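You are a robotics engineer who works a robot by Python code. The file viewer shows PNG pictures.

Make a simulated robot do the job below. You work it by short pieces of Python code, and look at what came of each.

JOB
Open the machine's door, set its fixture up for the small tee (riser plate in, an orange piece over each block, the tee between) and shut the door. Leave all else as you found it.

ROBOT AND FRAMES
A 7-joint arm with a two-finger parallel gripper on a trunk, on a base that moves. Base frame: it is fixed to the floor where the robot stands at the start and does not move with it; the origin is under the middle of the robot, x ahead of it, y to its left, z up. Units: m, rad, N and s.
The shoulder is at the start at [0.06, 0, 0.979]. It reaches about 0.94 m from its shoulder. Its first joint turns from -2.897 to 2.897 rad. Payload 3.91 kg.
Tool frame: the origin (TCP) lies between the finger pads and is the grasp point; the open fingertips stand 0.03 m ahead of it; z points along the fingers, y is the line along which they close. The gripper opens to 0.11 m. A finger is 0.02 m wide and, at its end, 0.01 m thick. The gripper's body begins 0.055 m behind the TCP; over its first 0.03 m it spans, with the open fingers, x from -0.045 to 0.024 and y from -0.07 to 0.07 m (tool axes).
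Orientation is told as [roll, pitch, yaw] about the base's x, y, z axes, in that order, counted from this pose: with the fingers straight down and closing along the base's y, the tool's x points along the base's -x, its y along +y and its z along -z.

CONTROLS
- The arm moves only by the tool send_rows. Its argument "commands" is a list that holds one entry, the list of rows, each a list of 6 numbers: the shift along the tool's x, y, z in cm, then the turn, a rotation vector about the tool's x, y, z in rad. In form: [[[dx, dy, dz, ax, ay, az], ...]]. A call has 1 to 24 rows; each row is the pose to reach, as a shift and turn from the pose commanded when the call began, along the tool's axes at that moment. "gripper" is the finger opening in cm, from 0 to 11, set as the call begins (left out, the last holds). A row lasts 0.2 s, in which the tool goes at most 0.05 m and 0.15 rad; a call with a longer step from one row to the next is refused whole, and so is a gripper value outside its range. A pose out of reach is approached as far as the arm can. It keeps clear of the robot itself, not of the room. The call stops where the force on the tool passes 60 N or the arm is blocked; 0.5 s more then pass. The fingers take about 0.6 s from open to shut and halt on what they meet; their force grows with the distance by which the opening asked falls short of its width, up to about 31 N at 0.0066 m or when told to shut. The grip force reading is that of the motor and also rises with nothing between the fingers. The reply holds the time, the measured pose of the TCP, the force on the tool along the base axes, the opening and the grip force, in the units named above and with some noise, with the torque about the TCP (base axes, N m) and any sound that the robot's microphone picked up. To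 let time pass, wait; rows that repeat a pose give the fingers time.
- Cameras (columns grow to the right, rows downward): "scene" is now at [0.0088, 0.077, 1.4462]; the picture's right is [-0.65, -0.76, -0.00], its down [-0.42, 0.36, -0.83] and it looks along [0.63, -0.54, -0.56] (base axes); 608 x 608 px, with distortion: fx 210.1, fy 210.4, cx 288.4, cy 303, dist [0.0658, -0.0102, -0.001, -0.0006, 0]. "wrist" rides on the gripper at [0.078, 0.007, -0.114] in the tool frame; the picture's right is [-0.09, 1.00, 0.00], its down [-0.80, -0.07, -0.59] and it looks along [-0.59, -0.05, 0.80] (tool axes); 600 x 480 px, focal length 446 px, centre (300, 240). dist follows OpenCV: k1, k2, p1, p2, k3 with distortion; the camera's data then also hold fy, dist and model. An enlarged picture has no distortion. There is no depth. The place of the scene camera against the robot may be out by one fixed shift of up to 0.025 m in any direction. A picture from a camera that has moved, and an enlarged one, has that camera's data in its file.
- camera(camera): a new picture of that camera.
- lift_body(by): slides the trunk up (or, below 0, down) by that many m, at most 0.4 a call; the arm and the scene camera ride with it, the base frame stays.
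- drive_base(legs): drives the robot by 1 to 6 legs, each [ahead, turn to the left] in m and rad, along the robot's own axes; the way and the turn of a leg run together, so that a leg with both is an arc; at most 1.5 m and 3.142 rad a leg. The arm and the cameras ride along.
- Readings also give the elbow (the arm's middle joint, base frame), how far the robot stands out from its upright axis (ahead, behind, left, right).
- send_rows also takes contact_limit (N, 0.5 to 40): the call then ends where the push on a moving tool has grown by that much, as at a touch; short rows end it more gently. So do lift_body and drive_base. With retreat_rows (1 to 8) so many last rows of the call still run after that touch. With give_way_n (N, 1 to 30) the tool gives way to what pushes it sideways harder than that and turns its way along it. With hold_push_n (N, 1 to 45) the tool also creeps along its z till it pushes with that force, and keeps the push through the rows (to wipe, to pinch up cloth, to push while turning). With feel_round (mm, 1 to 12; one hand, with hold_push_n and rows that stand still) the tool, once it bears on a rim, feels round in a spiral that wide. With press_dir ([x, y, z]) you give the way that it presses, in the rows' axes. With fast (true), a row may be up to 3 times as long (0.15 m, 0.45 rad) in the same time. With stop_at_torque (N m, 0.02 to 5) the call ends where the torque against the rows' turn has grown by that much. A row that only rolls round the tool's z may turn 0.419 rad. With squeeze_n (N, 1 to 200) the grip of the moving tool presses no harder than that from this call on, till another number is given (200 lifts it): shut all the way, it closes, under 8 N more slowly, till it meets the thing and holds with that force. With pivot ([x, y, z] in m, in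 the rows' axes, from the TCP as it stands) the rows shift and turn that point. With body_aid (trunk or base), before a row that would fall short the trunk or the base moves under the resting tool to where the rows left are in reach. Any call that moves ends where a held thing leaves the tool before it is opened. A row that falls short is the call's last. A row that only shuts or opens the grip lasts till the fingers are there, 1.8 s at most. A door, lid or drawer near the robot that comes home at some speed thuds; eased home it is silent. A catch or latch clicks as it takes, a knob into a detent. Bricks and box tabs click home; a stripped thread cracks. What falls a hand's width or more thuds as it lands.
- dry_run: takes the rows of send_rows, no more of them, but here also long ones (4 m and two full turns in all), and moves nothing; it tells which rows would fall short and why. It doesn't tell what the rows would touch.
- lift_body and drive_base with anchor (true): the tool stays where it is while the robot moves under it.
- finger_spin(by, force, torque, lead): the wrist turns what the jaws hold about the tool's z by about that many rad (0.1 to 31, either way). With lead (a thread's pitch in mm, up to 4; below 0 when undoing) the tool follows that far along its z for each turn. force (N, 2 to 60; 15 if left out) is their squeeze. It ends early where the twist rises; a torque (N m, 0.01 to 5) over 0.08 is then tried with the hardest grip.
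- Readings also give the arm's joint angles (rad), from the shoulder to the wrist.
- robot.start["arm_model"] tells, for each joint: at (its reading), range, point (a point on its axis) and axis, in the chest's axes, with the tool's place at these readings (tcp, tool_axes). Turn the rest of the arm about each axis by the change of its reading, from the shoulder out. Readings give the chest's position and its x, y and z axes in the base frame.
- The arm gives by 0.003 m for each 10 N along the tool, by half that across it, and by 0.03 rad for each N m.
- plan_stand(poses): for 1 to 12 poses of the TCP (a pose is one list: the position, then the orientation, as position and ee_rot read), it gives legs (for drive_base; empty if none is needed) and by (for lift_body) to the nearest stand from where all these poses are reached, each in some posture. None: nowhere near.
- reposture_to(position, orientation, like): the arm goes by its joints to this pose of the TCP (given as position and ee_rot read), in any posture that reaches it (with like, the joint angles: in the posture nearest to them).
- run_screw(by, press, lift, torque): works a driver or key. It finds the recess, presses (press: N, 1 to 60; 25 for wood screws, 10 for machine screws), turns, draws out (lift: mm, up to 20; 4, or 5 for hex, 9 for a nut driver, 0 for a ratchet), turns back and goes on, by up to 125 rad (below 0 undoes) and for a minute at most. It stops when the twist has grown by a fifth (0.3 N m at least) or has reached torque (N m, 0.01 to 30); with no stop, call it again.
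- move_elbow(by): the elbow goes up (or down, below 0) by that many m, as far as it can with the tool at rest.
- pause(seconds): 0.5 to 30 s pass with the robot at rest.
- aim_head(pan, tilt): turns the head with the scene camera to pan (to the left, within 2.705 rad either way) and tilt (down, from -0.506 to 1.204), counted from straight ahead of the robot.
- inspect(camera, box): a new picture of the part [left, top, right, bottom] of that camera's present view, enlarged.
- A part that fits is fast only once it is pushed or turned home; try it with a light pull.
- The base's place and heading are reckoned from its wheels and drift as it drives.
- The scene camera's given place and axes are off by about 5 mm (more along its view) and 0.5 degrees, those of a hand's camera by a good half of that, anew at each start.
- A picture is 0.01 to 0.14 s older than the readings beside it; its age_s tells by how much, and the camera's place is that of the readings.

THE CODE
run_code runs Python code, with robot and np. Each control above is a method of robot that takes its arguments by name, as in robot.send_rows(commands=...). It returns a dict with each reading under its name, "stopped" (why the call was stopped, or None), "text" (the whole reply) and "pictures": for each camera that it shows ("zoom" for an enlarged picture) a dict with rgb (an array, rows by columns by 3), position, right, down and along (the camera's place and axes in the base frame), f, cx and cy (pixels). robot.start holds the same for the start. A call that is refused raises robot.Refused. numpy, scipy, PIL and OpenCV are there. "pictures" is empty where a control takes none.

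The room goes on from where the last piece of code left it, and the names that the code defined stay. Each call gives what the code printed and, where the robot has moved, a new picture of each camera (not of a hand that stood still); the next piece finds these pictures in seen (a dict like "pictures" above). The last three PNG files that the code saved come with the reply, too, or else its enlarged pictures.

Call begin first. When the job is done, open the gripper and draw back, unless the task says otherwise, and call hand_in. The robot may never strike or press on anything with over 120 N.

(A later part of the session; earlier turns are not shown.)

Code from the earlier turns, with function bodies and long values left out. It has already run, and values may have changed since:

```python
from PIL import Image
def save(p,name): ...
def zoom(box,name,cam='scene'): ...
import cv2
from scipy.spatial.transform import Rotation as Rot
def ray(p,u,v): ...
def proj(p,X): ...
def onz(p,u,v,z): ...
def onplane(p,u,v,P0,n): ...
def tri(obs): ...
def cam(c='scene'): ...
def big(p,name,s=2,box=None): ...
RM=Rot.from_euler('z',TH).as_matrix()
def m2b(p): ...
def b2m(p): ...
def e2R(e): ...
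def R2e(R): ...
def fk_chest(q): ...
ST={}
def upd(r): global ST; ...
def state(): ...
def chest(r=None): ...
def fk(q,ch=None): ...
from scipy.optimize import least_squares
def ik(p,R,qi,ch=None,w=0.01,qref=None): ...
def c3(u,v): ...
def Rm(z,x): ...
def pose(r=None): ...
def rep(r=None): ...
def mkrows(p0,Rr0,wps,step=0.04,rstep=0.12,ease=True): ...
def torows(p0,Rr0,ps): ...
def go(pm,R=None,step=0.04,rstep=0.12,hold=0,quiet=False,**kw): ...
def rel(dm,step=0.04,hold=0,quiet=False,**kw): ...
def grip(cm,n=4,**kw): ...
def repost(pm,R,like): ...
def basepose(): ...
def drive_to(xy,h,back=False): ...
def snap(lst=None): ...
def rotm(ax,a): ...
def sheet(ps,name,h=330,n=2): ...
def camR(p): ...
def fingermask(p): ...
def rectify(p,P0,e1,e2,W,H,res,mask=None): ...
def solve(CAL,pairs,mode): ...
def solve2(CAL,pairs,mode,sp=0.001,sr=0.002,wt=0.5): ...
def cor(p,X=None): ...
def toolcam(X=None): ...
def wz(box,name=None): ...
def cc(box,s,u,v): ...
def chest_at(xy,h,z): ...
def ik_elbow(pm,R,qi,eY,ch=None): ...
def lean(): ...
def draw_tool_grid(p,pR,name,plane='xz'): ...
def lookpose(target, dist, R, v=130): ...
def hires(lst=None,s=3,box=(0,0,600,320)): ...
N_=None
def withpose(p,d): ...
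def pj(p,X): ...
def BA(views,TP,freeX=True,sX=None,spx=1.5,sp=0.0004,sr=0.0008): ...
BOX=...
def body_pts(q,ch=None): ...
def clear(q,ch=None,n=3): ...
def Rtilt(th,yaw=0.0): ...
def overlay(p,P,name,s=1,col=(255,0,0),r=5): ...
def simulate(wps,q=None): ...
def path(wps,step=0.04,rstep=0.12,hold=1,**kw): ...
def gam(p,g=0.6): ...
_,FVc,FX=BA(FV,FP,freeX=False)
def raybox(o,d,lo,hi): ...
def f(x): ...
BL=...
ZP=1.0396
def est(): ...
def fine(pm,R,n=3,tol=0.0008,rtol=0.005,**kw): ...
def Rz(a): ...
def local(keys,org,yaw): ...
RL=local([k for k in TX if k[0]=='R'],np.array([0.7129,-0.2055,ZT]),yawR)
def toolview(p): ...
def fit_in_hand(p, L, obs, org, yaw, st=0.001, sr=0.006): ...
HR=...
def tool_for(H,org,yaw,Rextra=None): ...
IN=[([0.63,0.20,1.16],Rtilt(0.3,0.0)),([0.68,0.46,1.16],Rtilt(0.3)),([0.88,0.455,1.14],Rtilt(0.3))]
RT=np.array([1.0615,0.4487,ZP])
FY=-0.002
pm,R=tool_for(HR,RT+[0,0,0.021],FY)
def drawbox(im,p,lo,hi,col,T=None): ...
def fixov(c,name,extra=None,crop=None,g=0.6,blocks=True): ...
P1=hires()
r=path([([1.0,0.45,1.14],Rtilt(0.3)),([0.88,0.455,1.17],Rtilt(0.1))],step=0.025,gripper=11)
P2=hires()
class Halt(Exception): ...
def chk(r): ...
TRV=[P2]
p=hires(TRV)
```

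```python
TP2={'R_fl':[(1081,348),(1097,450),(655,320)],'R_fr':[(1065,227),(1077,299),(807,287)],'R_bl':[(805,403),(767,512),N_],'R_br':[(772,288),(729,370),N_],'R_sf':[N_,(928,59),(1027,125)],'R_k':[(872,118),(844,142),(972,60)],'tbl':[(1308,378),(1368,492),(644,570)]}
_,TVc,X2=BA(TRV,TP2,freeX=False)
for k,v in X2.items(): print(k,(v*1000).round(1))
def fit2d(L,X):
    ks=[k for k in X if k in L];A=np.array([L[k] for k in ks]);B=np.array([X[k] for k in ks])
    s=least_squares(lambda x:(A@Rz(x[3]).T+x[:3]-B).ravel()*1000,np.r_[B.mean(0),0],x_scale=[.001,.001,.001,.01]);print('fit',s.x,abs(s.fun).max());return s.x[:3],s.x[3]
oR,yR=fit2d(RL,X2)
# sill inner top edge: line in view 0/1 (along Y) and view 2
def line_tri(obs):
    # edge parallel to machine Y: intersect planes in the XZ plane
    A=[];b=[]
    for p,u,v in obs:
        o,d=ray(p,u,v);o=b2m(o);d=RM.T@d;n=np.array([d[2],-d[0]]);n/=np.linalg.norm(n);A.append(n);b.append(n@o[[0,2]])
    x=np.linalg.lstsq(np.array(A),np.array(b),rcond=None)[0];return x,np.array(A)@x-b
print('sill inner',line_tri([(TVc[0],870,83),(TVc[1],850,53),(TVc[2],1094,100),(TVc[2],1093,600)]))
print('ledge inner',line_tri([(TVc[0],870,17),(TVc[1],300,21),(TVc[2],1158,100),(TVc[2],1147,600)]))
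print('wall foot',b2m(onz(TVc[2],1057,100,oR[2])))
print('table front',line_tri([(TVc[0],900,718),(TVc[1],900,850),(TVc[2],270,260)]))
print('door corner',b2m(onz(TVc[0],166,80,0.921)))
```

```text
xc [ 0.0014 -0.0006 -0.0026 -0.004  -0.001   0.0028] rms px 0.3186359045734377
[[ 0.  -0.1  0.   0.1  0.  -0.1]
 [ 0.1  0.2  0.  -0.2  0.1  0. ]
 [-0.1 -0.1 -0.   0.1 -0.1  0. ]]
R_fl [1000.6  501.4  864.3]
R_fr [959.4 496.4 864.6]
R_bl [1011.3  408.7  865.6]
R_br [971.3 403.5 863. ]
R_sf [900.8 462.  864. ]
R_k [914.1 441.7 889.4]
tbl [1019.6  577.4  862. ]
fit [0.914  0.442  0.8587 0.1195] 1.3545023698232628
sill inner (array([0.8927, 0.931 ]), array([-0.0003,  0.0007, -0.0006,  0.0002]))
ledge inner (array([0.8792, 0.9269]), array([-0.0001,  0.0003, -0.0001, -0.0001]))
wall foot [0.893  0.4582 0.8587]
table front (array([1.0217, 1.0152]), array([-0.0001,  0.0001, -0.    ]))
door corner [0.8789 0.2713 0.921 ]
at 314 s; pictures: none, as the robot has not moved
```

```python
BOX['ledge']=([0.778,-0.58,0.0],[0.893,0.83,0.931]);BOX['table']=([1.02,0.0,0.8],[1.5,0.58,1.019]);BOX['door']=([0.82,-0.6,0.9],[0.89,0.298,2.2])
RV=Rtilt(0.0,0.12)
gR2=np.array([0.9145,0.4419,0.8587+0.006+0.03])
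simulate([(gR2+[0,0,0.15],RV),(gR2,RV)])
chk(path([(gR2+[0.005,0,0.17],RV)],step=0.025,gripper=3.6))
chk(path([(gR2+[0.001,0,0.04],RV)],step=0.015))
fine(gR2+[0.001,0,0.04],RV,n=2)
G3=hires();overlay(cor(G3),X2,'a.png')
```

```text
sim end q [ 2.26 -1.15  2.18  1.73  1.17  0.95 -0.71] worst (('ledge', 'body', 0.017), array([0.915, 0.442, 0.895]))
t 316.8 M [0.9205 0.4438 1.0642] z [ 0.003  0.    -1.   ] x [-0.993 -0.122 -0.003] F [ 0.4 -0.7 -0.4] T [ 0.02 -0.02  0.02] w 0.0361 gf 0.2 q [2.159, -0.937, 1.941, 1.677, 0.934, 1.21, -0.579] stop None
   elbow [0.604 0.565 1.37 ] [('door', 'body', 0.074), ('lbox', 'body', 0.077), ('fix', 'body', 0.108)]
t 319.0 M [0.915  0.4401 0.9357] z [ 0.001  0.    -1.   ] x [-0.993 -0.117 -0.001] F [-0.8 -0.6 -0.9] T [ 0.   -0.01 -0.01] w 0.0361 gf 0.1 q [2.231, -1.105, 2.115, 1.742, 1.126, 1.009, -0.689] stop None
   elbow [0.642 0.577 1.309] [('table', 'body', 0.052), ('ledge', 'body', 0.054), ('door', 'body', 0.07)]
fine: err mm [-0.7  0.5 -0.6] rot mrad [-0.6  0.5 -5.6] iters 2
at 322 s; pictures: scene, wrist, a.png
```

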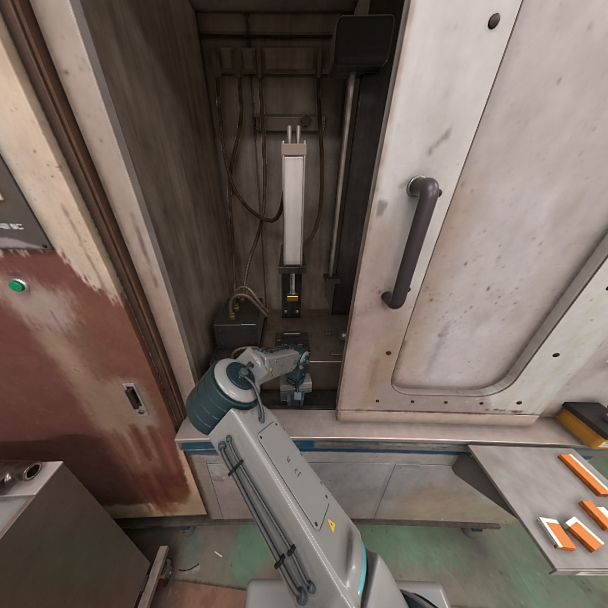

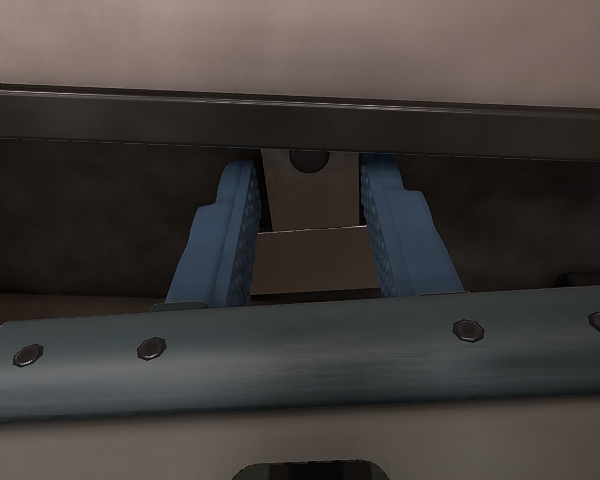

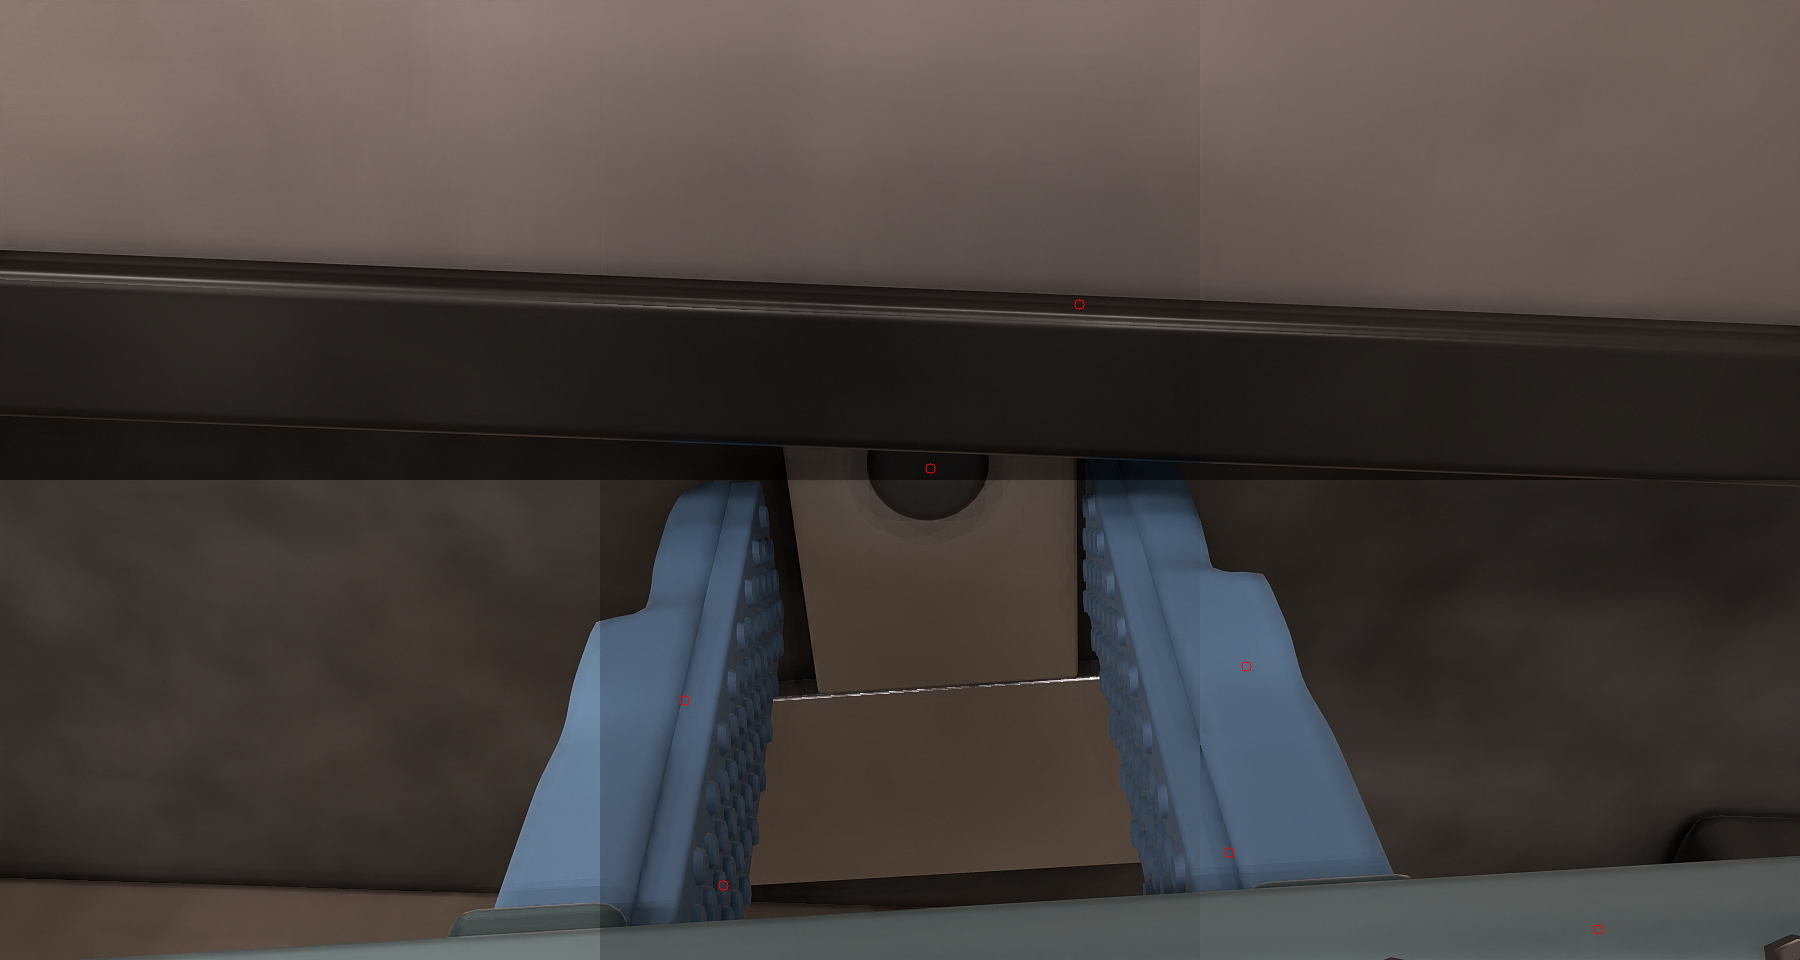

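```python
r=go(gR2+[0,0,0.006],RV,step=0.008,contact_limit=4,gripper=2.5);chk(r)
r=go(gR2+[0,0,-0.004],RV,step=0.001,contact_limit=3)
r=upd(robot.send_rows(commands=[[[0,0,-0.08,0,0,0]]*3]));rep(r)
r=grip(0,5,squeeze_n=200)
r=chk(rel([0.003,0,0.007],step=0.002,hold=3))
def strip(): 
    return robot.inspect(camera='wrist',box=[230,200,390,328])['pictures']['zoom']['rgb']
ims=[strip()]
r=upd(robot.pause(seconds=2));rep(r)
ims.append(strip())
Image.fromarray(np.hstack(ims)).save('a.png')
```

```text
t 323.8 M [0.9142 0.4423 0.9012] z [ 0.    -0.001 -1.   ] x [-0.993 -0.118 -0.   ] F [ 0.4  0.  -1.2] T [ 0.03 -0.02 -0.03] w 0.0251 gf 0.0 q [2.248, -1.155, 2.161, 1.737, 1.178, 0.967, -0.71] stop None
t 326.0 M [0.9136 0.4425 0.898 ] z [ 0.    -0.001 -1.   ] x [-0.993 -0.118 -0.   ] F [-0.  -0.5 -0.1] T [ 0.02 -0.02  0.  ] w 0.0251 gf 0.1 q [2.251, -1.162, 2.166, 1.733, 1.183, 0.962, -0.714] stop stopped in row 8: the force on the tool changed by as much as was asked; the commanded pose now lies on the row's line, as far along as the tool got
   > stopped in row 8: the force on the tool changed by as much as was asked; the commanded pose now lies on the row's line, as far along as the tool got
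t 326.7 M [0.9137 0.4424 0.8981] z [ 0.    -0.002 -1.   ] x [-0.993 -0.118  0.   ] F [0.4 0.3 0.4] T [-0.01 -0.01 -0.02] w 0.0251 gf 0.1 q [2.251, -1.162, 2.166, 1.733, 1.183, 0.962, -0.714] stop None
   > mean force: [0.5, 0.17, 0.42]
t 328.1 M [0.9137 0.4424 0.898 ] z [-0.002  0.005 -1.   ] x [-0.993 -0.116  0.001] F [0.  0.9 0.1] T [-0.15 -0.03  0.02] w 0.0154 gf 31.1 q [2.253, -1.161, 2.168, 1.735, 1.187, 0.962, -0.719] stop None
   > mean force: [-0.13, 0.09, 0.03]
t 329.6 M [0.9169 0.4415 0.9044] z [-0.004  0.005 -1.   ] x [-0.993 -0.118  0.003] F [ 0.3  0.4 -3.4] T [-0.05  0.14 -0.02] w 0.0154 gf 31.1 q [2.257, -1.152, 2.157, 1.724, 1.171, 0.983, -0.709] stop None
   > mean force: [0.1, 0.15, -2.63]
t 331.6 M [0.9169 0.4415 0.9043] z [-0.004  0.005 -1.   ] x [-0.993 -0.118  0.003] F [-0.5  0.3 -3.3] T [-0.04  0.14 -0.05] w 0.0154 gf 31.5 q [2.257, -1.152, 2.157, 1.724, 1.171, 0.981, -0.709] stop None
   > mean force: [0.02, 0.14, -3.07]
at 332 s; pictures: scene, wrist, a.png
```

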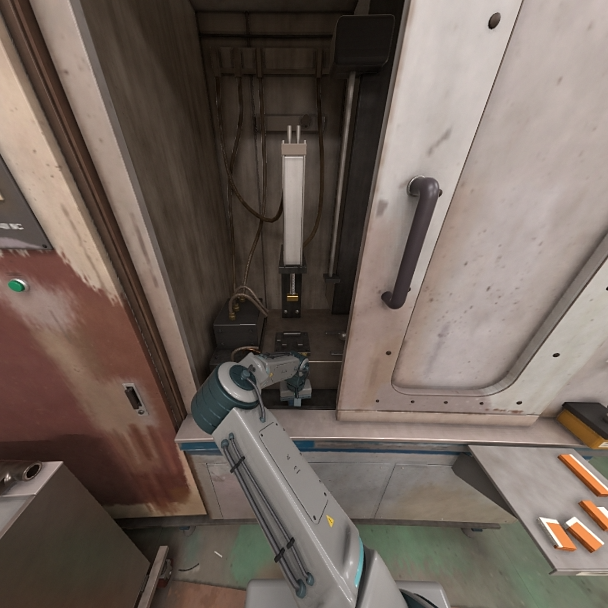

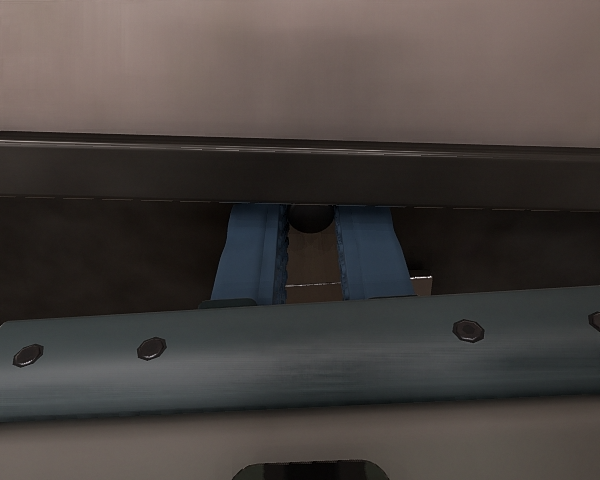

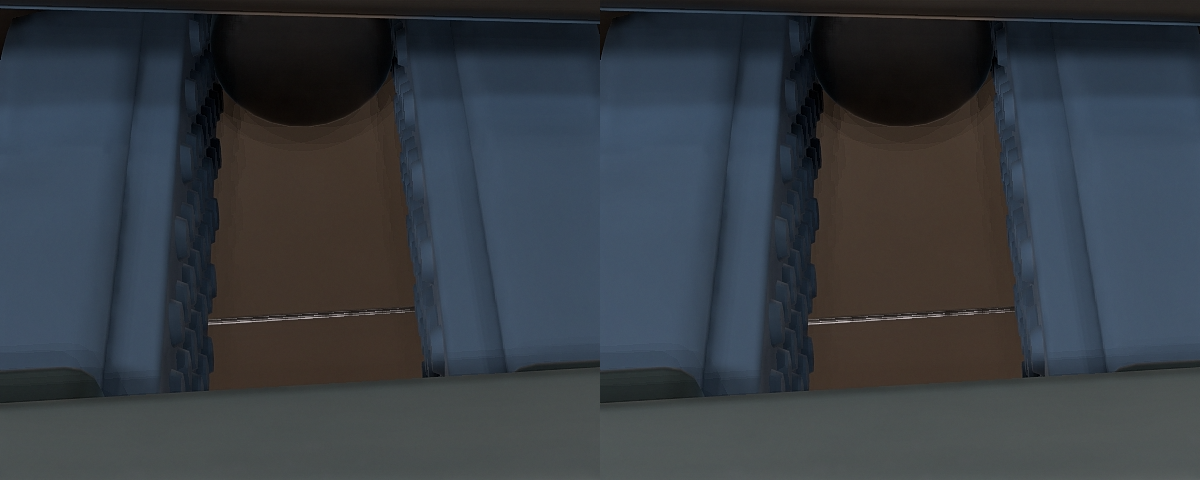

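```python
ims=[strip()]
for sq in (24,18,14,11):
    r=upd(robot.send_rows(commands=[[[0,0,0,0,0,0]]*6],squeeze_n=sq));rep(r)
    ims.append(strip())
    if r['stopped'] or (RM.T@np.array(r['ft_torque']))[1]<0.07: break
r=upd(robot.send_rows(commands=[[[0,0,0,0,0,0]]*4],squeeze_n=200));rep(r)
ims.append(strip())
Image.fromarray(np.hstack([i[:,150:450] for i in ims])).save('a.png')
```

```text
t 332.9 M [0.917  0.4415 0.9043] z [-0.004  0.005 -1.   ] x [-0.993 -0.118  0.003] F [-0.1 -0.3 -2.8] T [ 0.    0.11 -0.01] w 0.0154 gf 31.1 q [2.257, -1.152, 2.157, 1.724, 1.171, 0.981, -0.709] stop None
   > mean force: [0.04, 0.05, -3.04]
t 334.2 M [0.9168 0.4417 0.9041] z [-0.002  0.005 -1.   ] x [-0.993 -0.117  0.001] F [ 0.5 -0.7 -4.4] T [-0.05  0.17 -0.02] w 0.0156 gf 19.1 q [2.255, -1.152, 2.157, 1.728, 1.175, 0.976, -0.71] stop None
   > mean force: [-0.05, -0.15, -2.94]
t 335.5 M [0.9169 0.442  0.9039] z [-0.006  0.003 -1.   ] x [-0.993 -0.117  0.006] F [-0.2 -0.8 -2.8] T [-0.02  0.16  0.  ] w 0.0157 gf 15.8 q [2.255, -1.154, 2.157, 1.723, 1.171, 0.981, -0.707] stop None
   > mean force: [0.05, -0.1, -3.04]
t 336.8 M [0.9173 0.4421 0.9057] z [ 0.002  0.003 -1.   ] x [-0.993 -0.118 -0.002] F [ 0.9  0.  -3.1] T [-0.05  0.06  0.03] w 0.0159 gf 12.5 q [2.251, -1.15, 2.155, 1.728, 1.173, 0.974, -0.709] stop None
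   > mean force: [-0.12, -0.29, -2.61]
t 337.7 M [0.9175 0.4417 0.906 ] z [-0.004  0.004 -1.   ] x [-0.993 -0.116  0.004] F [ 0.1 -0.4 -0.5] T [-0.1  -0.12 -0.04] w 0.0155 gf 31.3 q [2.251, -1.154, 2.154, 1.723, 1.168, 0.981, -0.702] stop None
   > mean force: [-0.18, -0.11, -0.96]
at 338 s; pictures: scene, wrist, a.png
```

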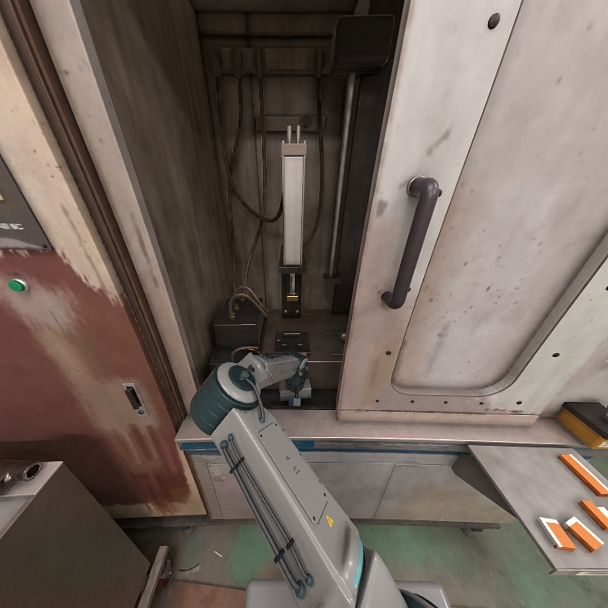

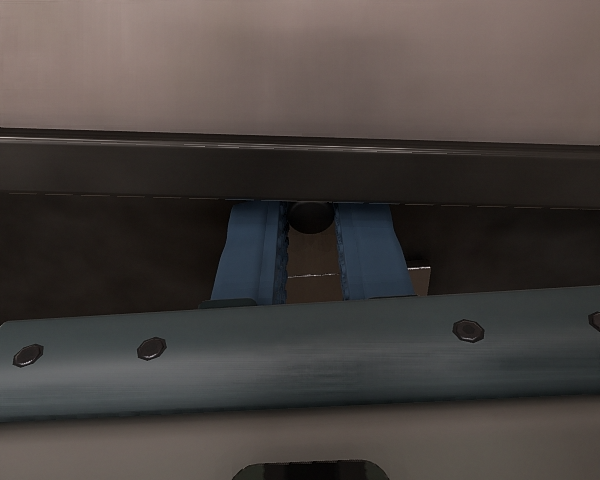

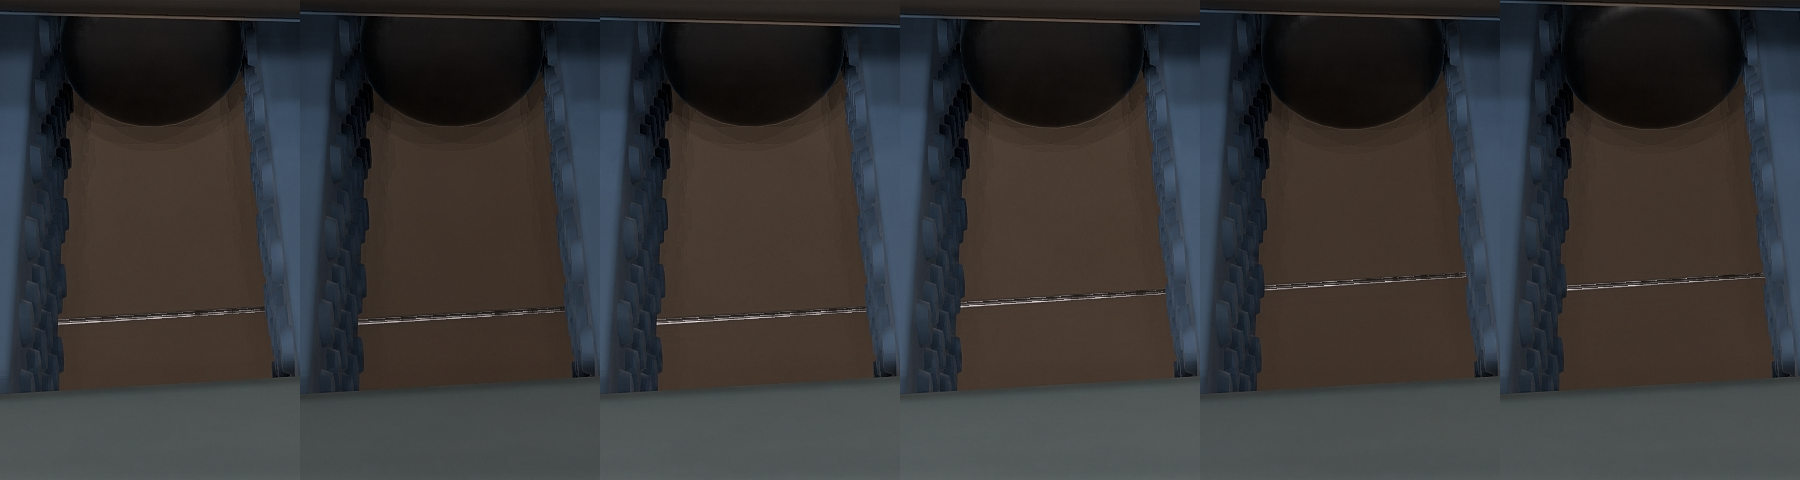

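```python
r=upd(robot.send_rows(commands=[[[0,0,z,0,0,0] for z in (0,0,0.1,0.2,0.3,0.4,0.5,0.6,0.65,0.65)]],squeeze_n=10));rep(r)
r=grip(2.5,4,squeeze_n=200)
r=go([0.9172,0.4417,0.8935],RV,step=0.001,contact_limit=5)
r=upd(robot.send_rows(commands=[[[0,0,-0.05,0,0,0]]*3]));rep(r)
r=grip(0,5)
G4=hires()
def smooth(pm,R=None,v=0.04,w=0.25,hold=1,**kw):
    p0,Rr0=pose(); R=Rr0 if R is None else R; pb=m2b(pm); rv=Rot.from_matrix(Rr0.T@R).as_rotvec()
    n=max(3,int(np.ceil(1.57*max(np.linalg.norm(pb-p0)/v,np.linalg.norm(rv)/w)/0.2)))
    parts=int(np.ceil(n/(24-hold)))
    pa,Ra=p0,Rr0
    for k in range(parts):
        m=int(np.ceil(n/parts));ps=[]
        for i in range(1,m+1):
            s=(k+0.5-0.5*np.cos(np.pi*i/m))/parts; ps.append((p0+(pb-p0)*s,Rr0@Rot.from_rotvec(rv*s).as_matrix()))
        ps+=[ps[-1]]*hold
        r=upd(robot.send_rows(commands=[torows(pa,Ra,ps)],**kw)); pa,Ra=ps[-1]
        if r['stopped'] or 'out of reach' in r['text']: rep(r); chk(r)
    rep(r); return r
smooth([0.918,0.442,0.92],v=0.02)
smooth([0.918,0.445,1.00],Rtilt(0.0,0.06),v=0.04)
G5=hires();save(gam(G5),'a.png')
```

```text
t 339.8 M [0.9183 0.4419 0.8998] z [-0.002  0.001 -1.   ] x [-0.992 -0.123  0.002] F [-0.5  0.2 -0.9] T [-0.01 -0.11  0.01] w 0.0159 gf 10.3 q [2.257, -1.162, 2.162, 1.721, 1.178, 0.97, -0.716] stop None
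t 341.4 M [0.9172 0.4413 0.8979] z [-0.002  0.001 -1.   ] x [-0.992 -0.123  0.002] F [ 1.2  0.4 -0.6] T [ 0.   -0.01 -0.04] w 0.0249 gf 0.0 q [2.257, -1.164, 2.164, 1.721, 1.178, 0.969, -0.716] stop None
   > mean force: [-0.21, 0.05, -0.15]
t 342.6 M [0.9169 0.442  0.8955] z [ 0.001  0.001 -1.   ] x [-0.993 -0.115 -0.001] F [0.2 0.5 2.8] T [-0.02 -0.04  0.02] w 0.0249 gf 0.1 q [2.258, -1.171, 2.168, 1.717, 1.183, 0.967, -0.709] stop None
t 343.3 M [0.9169 0.442  0.8955] z [ 0.001  0.001 -1.   ] x [-0.993 -0.115 -0.001] F [-0.2 -0.5  2.5] T [-0.01 -0.01  0.02] w 0.0249 gf 0.1 q [2.257, -1.169, 2.168, 1.717, 1.185, 0.967, -0.709] stop None
   > mean force: [-0.22, -0.19, 2.35]
t 344.1 M [0.9168 0.4418 0.8956] z [-0.004 -0.001 -1.   ] x [-0.993 -0.115  0.004] F [ 0.8 -0.4  0. ] T [ 0.02  0.13 -0.01] w 0.0151 gf 31.1 q [2.257, -1.169, 2.166, 1.719, 1.18, 0.97, -0.707] stop stopped in row 1: the force on the tool passed its limit at 76 N (the readings are from after the stop); the commanded pose is now the measured one
   > mean force: [-1.52, 0.12, 4.83]
   > stops so far: 1, the hardest at 76 N
   > stopped in row 1: the force on the tool passed its limit at 76 N (the readings are from after the stop); the commanded pose is now the measured one
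t 346.8 M [0.9171 0.4417 0.9198] z [ 0.002  0.002 -1.   ] x [-0.993 -0.116 -0.002] F [ 0.3 -0.1 -2.1] T [ 0.08 -0.02 -0.02] w 0.0159 gf 3.4 q [2.239, -1.131, 2.133, 1.733, 1.154, 0.993, -0.696] stop None
   > stops so far: 1, the hardest at 76 N
t 350.1 M [0.9194 0.4453 0.9938] z [ 0.001 -0.002 -1.   ] x [-0.997 -0.074 -0.001] F [0.5 1.2 0.6] T [-0.    0.03  0.03] w 0.018 gf 0.0 q [2.187, -1.037, 2.023, 1.719, 1.045, 1.107, -0.588] stop stopped in row 14: the held thing left the tool; the commanded pose is now the measured one
   > stops so far: 1, the hardest at 76 N
   > stopped in row 14: the held thing left the tool; the commanded pose is now the measured one
Traceback (most recent call last):
  File "code71", line 22, in <module>
    smooth([0.918,0.445,1.00],Rtilt(0.0,0.06),v=0.04)
    ~~~~~~^^^^^^^^^^^^^^^^^^^^^^^^^^^^^^^^^^^^^^^^^^^
  File "code71", line 19, in smooth
    if r['stopped'] or 'out of reach' in r['text']: rep(r); chk(r)
                                                            ~~~^^^
  File "code66", line 4, in chk
    if r['stopped'] or 'out of reach' in r['text']: raise Halt(r['stopped'] or 'out of reach')
                                                    ^^^^^^^^^^^^^^^^^^^^^^^^^^^^^^^^^^^^^^^^^^
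Halt: stopped in row 14: the held thing left the tool; the commanded pose is now the measured one
at 350 s; hardest force stop 76 N; pictures: scene, wrist, 477_zoom.png, 478_zoom.png, 479_zoom.png
```

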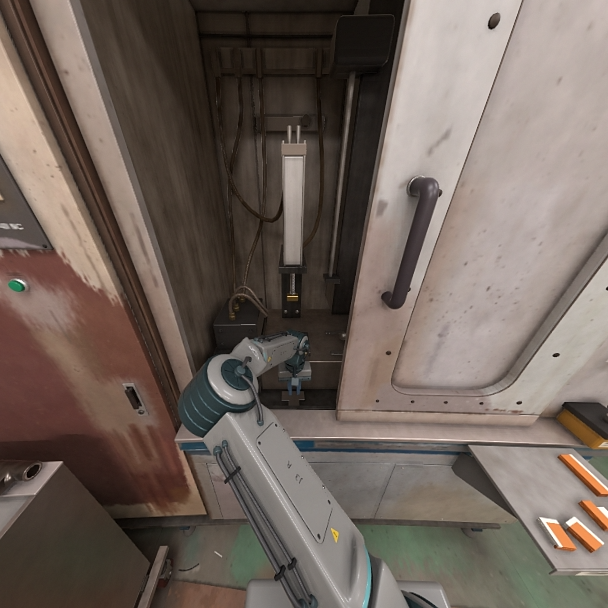

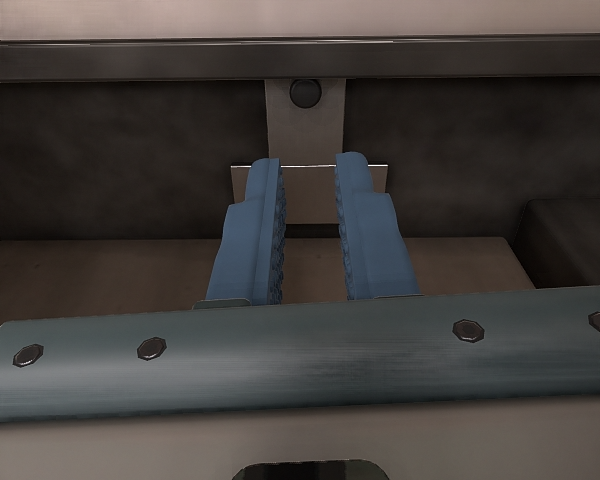

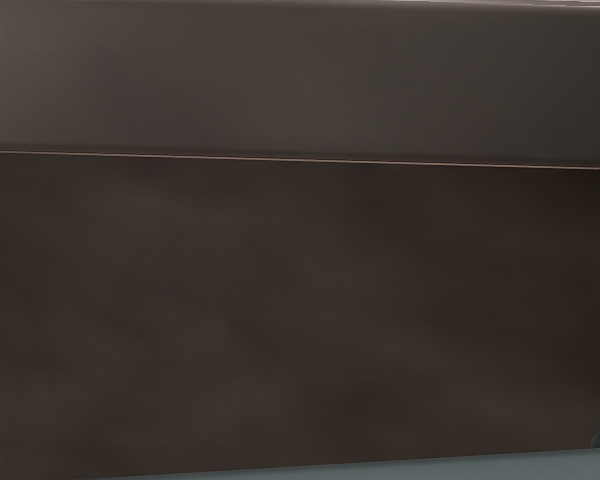

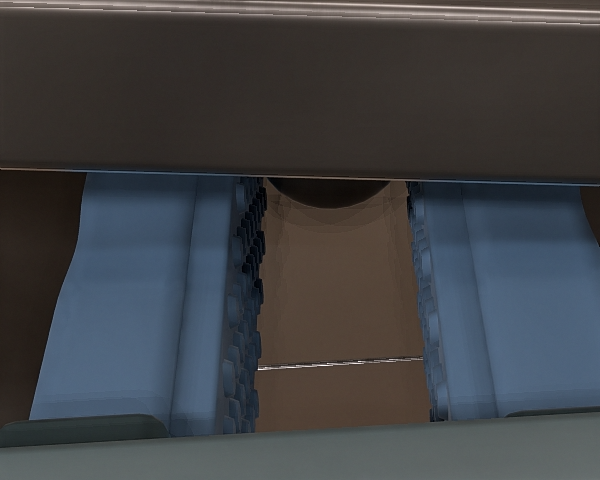

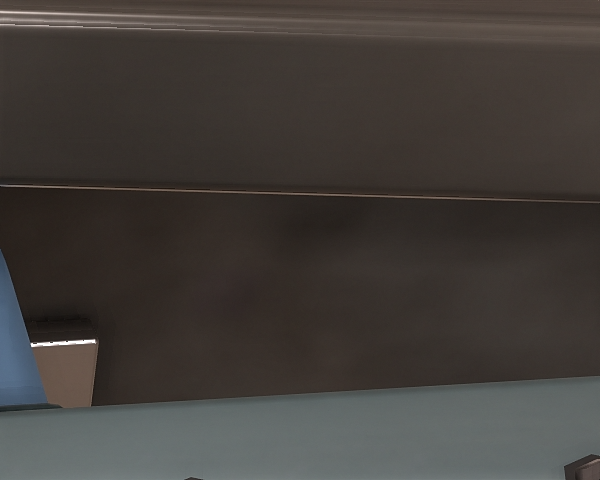

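```python
chk(path([([0.94,0.45,1.05],Rtilt(-0.1))],step=0.02,gripper=11))
G6=hires();save(gam(G6),'a.png')
```

```text
t 351.4 M [0.9394 0.4497 1.0522] z [-0.1   -0.    -0.995] x [-0.995  0.007  0.1  ] F [-0.1 -0.6  1. ] T [-0.02  0.03  0.01] w 0.1097 gf 0.0 q [2.248, -1.028, 1.972, 1.518, 0.935, 1.347, -0.403] stop None
   > stops so far: 1, the hardest at 76 N
   elbow [0.637 0.557 1.339] [('lbox', 'body', 0.059), ('fix', 'body', 0.082), ('table', 'body', 0.085)]
at 352 s; pictures: scene, wrist, a.png
```

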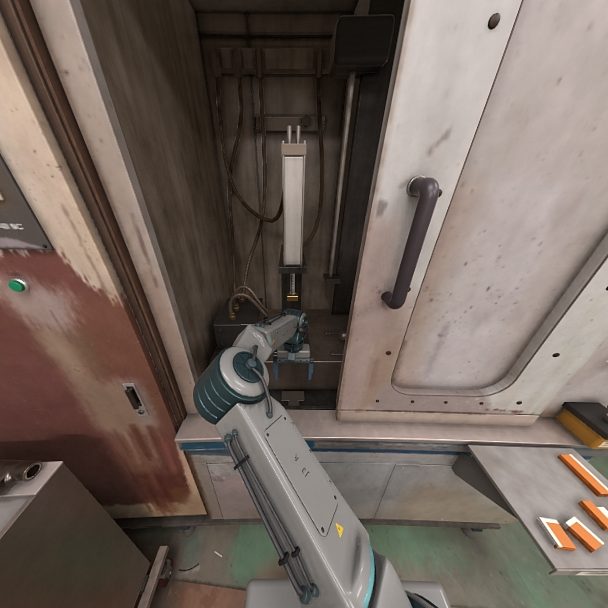

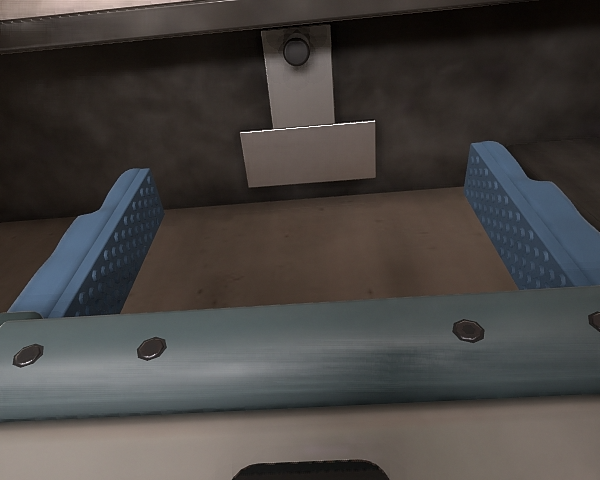

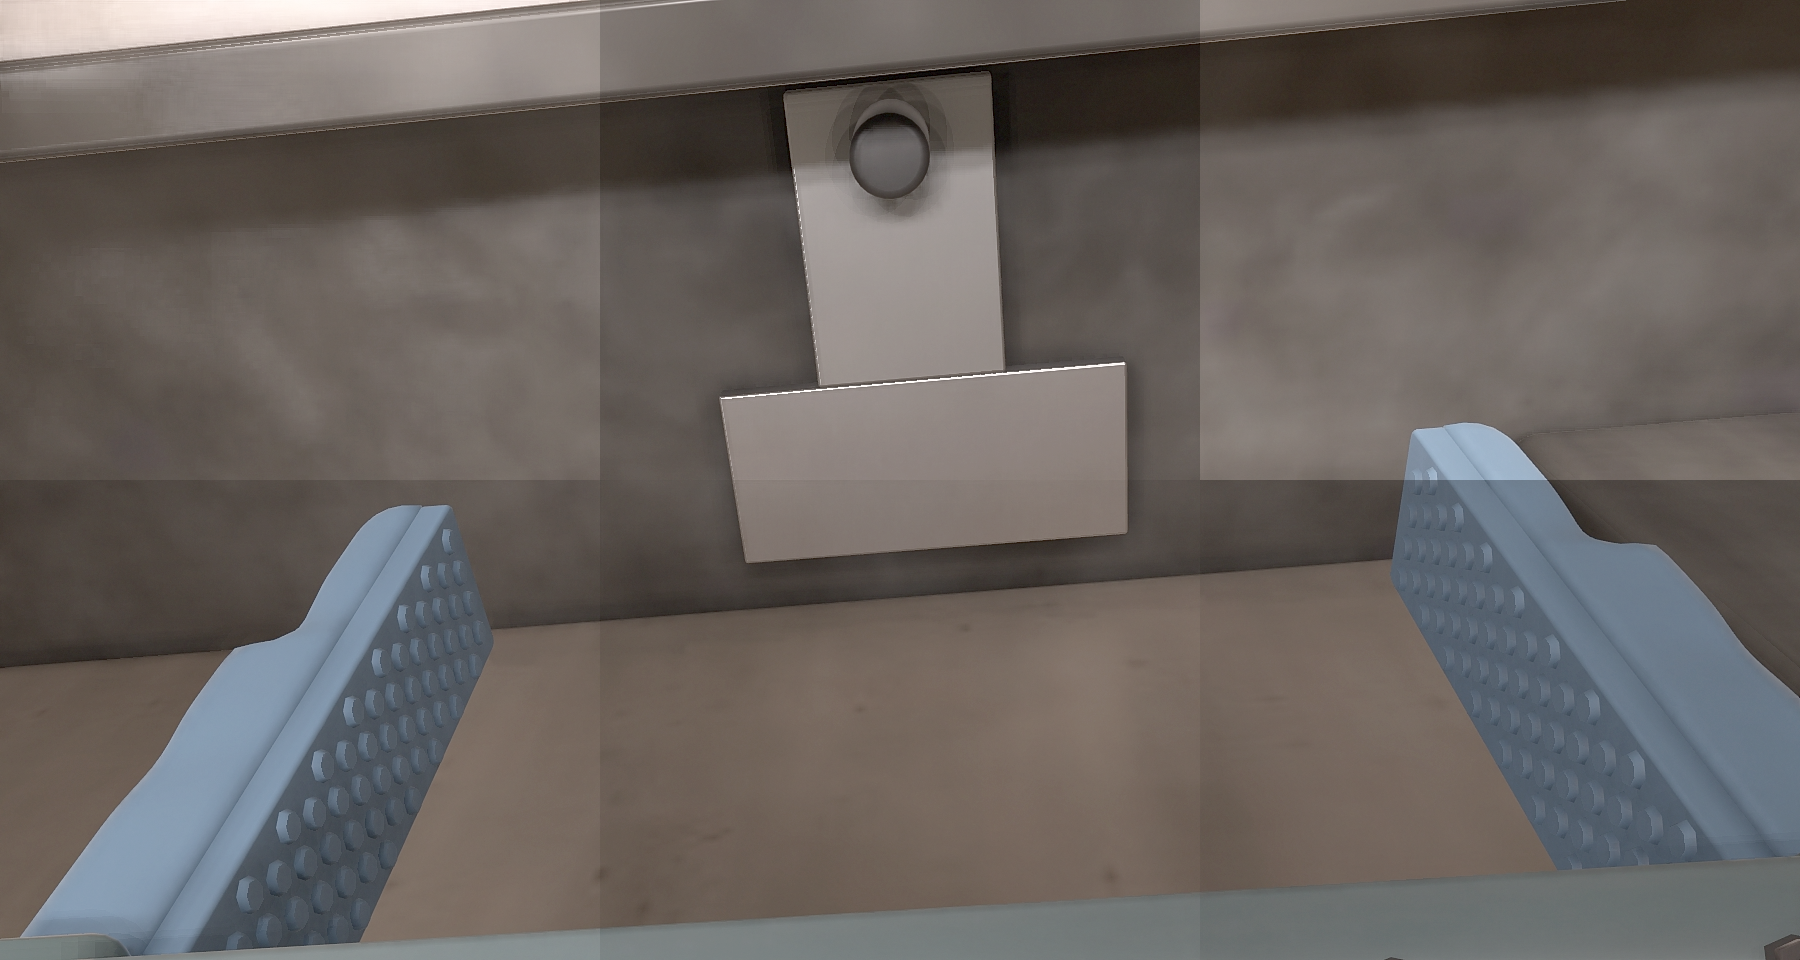

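```python
def rep(r=None):
    r=r or ST
    p,R=pose(r); Rl=RM.T@R
    print('t',r['clock'],'M',b2m(p),'z',Rl[:,2].round(3),'x',Rl[:,0].round(3),'F',(RM.T@np.array(r['contact_force'])).round(1),'T',(RM.T@np.array(r['ft_torque'])).round(2),'w',r['grip_width'],'gf',r['gripper_force'],'STOP' if r['stopped'] else '')
    for l in r['text'].split('\n'):
        if not l.startswith(('clock','position','ee_rot','contact_force','ft_torque','grip','joint','elbow','trunk','robot x','stands','chest','head','stops so far')): print('   >',l[:110])
def locate(p,L,obs,z,guess,sz=0.0005):
    c=cor(p);P=np.array([L[k] for k in obs]);U=np.array(list(obs.values()),float)
    f=lambda x: np.r_[((pj(c,(P@Rz(x[3]).T+x[:3])@RM.T)-U)/1.5).ravel(),(x[2]-z)/sz]
    s=least_squares(f,np.r_[guess[0],guess[1],z,guess[2]],x_scale=[.001,.001,.001,.01]);print('loc',s.x,'max px',abs(s.fun[:-1]).max()*1.5);return s.x[:3],s.x[3]
oR,yR=locate(G6,RL,{'R_sb':(784,93),'R_sf':(991,73),'R_br':(721,398),'R_fr':(1126,364),'R_bl':(746,562),'R_fl':(1127,533),'R_k':(890,157)},0.8593,[0.914,0.442,0])
RV=Rtilt(0.05,yR);gR2=np.array([oR[0]-0.0005,oR[1],0.8980])
chk(path([(gR2+[0.004,0,0.09],RV)],step=0.02,gripper=3.0))
chk(path([(gR2+[0.002,0,0.04],RV)],step=0.015));fine(gR2+[0.0,0,0.04],RV,n=2)
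chk(go(gR2,RV,step=0.005,contact_limit=6,hold=1))
chk(grip(0,6,squeeze_n=200));rep(state())
```

```text
loc [ 0.9115  0.4448  0.86   -0.0043] max px 2.8700328442042746
t 353.2 M [0.9147 0.4454 0.986 ] z [ 0.046  0.003 -0.999] x [-0.999  0.001 -0.046] F [-0.3  0.1  0.1] T [ 0.02 -0.02 -0.01] w 0.0297 gf 0.0 
   elbow [0.614 0.582 1.337] [('table', 'body', 0.068), ('door', 'body', 0.075), ('lbox', 'body', 0.076)]
t 354.5 M [0.9131 0.4451 0.9375] z [ 0.053  0.002 -0.999] x [-0.999  0.007 -0.053] F [-0.8  0.1  0.8] T [ 0.03  0.03 -0.03] w 0.0297 gf 0.1 
   elbow [0.632 0.585 1.312] [('ledge', 'body', 0.057), ('table', 'body', 0.063), ('door', 'body', 0.074)]
fine: err mm [0.3 0.1 0.1] rot mrad [6.2 1.8 1.9] iters 2
t 359.2 M [0.9104 0.4447 0.8979] z [ 0.047 -0.002 -0.999] x [-0.999  0.001 -0.047] F [-0.8  0.5 -0.6] T [ 0.02  0.01 -0.01] w 0.0297 gf 0.1 
t 360.8 M [0.9092 0.4438 0.8977] z [ 0.047 -0.002 -0.999] x [-0.999  0.001 -0.047] F [-0.3 -0.7 -0.2] T [ 0.1   0.02 -0.04] w 0.0151 gf 30.9 
   > mean force: [0.09, -0.1, 0.33]
t 361.3 M [0.9092 0.4438 0.8977] z [ 0.047 -0.002 -0.999] x [-0.999  0.001 -0.047] F [ 0.7 -0.8 -0.5] T [-0.07  0.06  0.04] w 0.0151 gf 30.6 
   > mean force: [-0.16, -0.38, 0.48]
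at 361 s; pictures: scene, wrist
```

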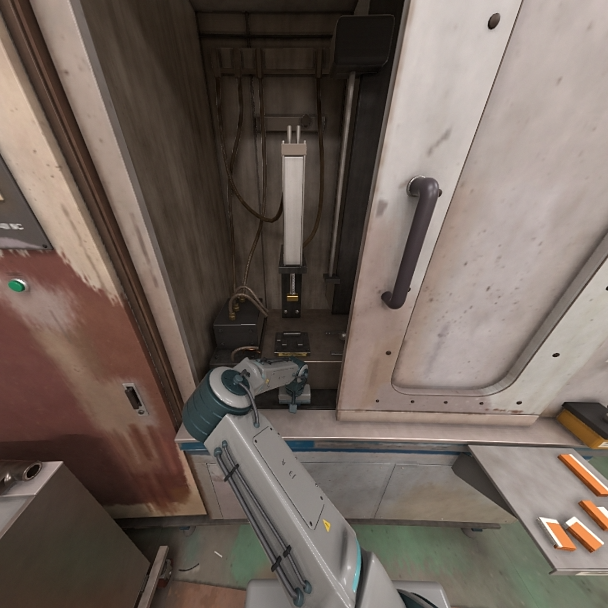

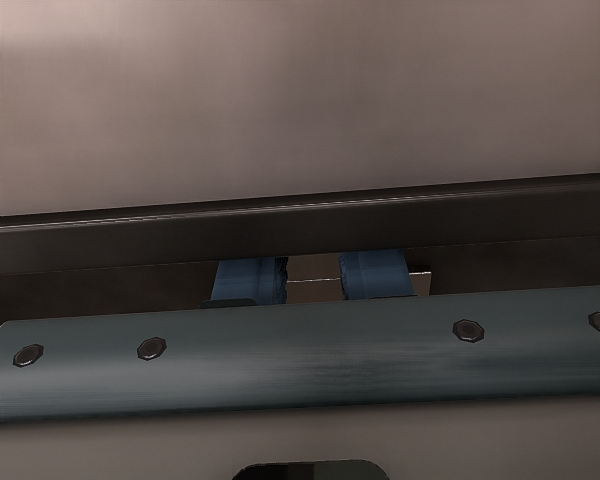

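```python
G7=snap()
smooth([0.914,0.444,0.915],v=0.02)
if ST['gripper_force']<25: raise Halt('grip')
smooth([0.914,0.446,1.00],v=0.04)
smooth([0.914,0.448,1.105],v=0.04)
G8=hires();save(gam(G8),'a.png')
```

```text
t 363.7 M [0.9149 0.4456 0.9156] z [ 0.043 -0.004 -0.999] x [-0.999  0.002 -0.043] F [-0.4  0.1 -3.1] T [-0.03  0.19  0.04] w 0.0151 gf 31.5 
t 367.6 M [0.9145 0.445  0.9991] z [ 0.043 -0.004 -0.999] x [-0.999  0.002 -0.043] F [-0.1 -0.7 -2.6] T [0.01 0.18 0.01] w 0.0151 gf 30.9 
t 372.0 M [0.9127 0.4471 1.1054] z [ 0.043 -0.004 -0.999] x [-0.999  0.002 -0.043] F [ 0.4  0.7 -3.3] T [0.   0.14 0.01] w 0.0151 gf 31.6
at 373 s; pictures: scene, wrist, a.png
```

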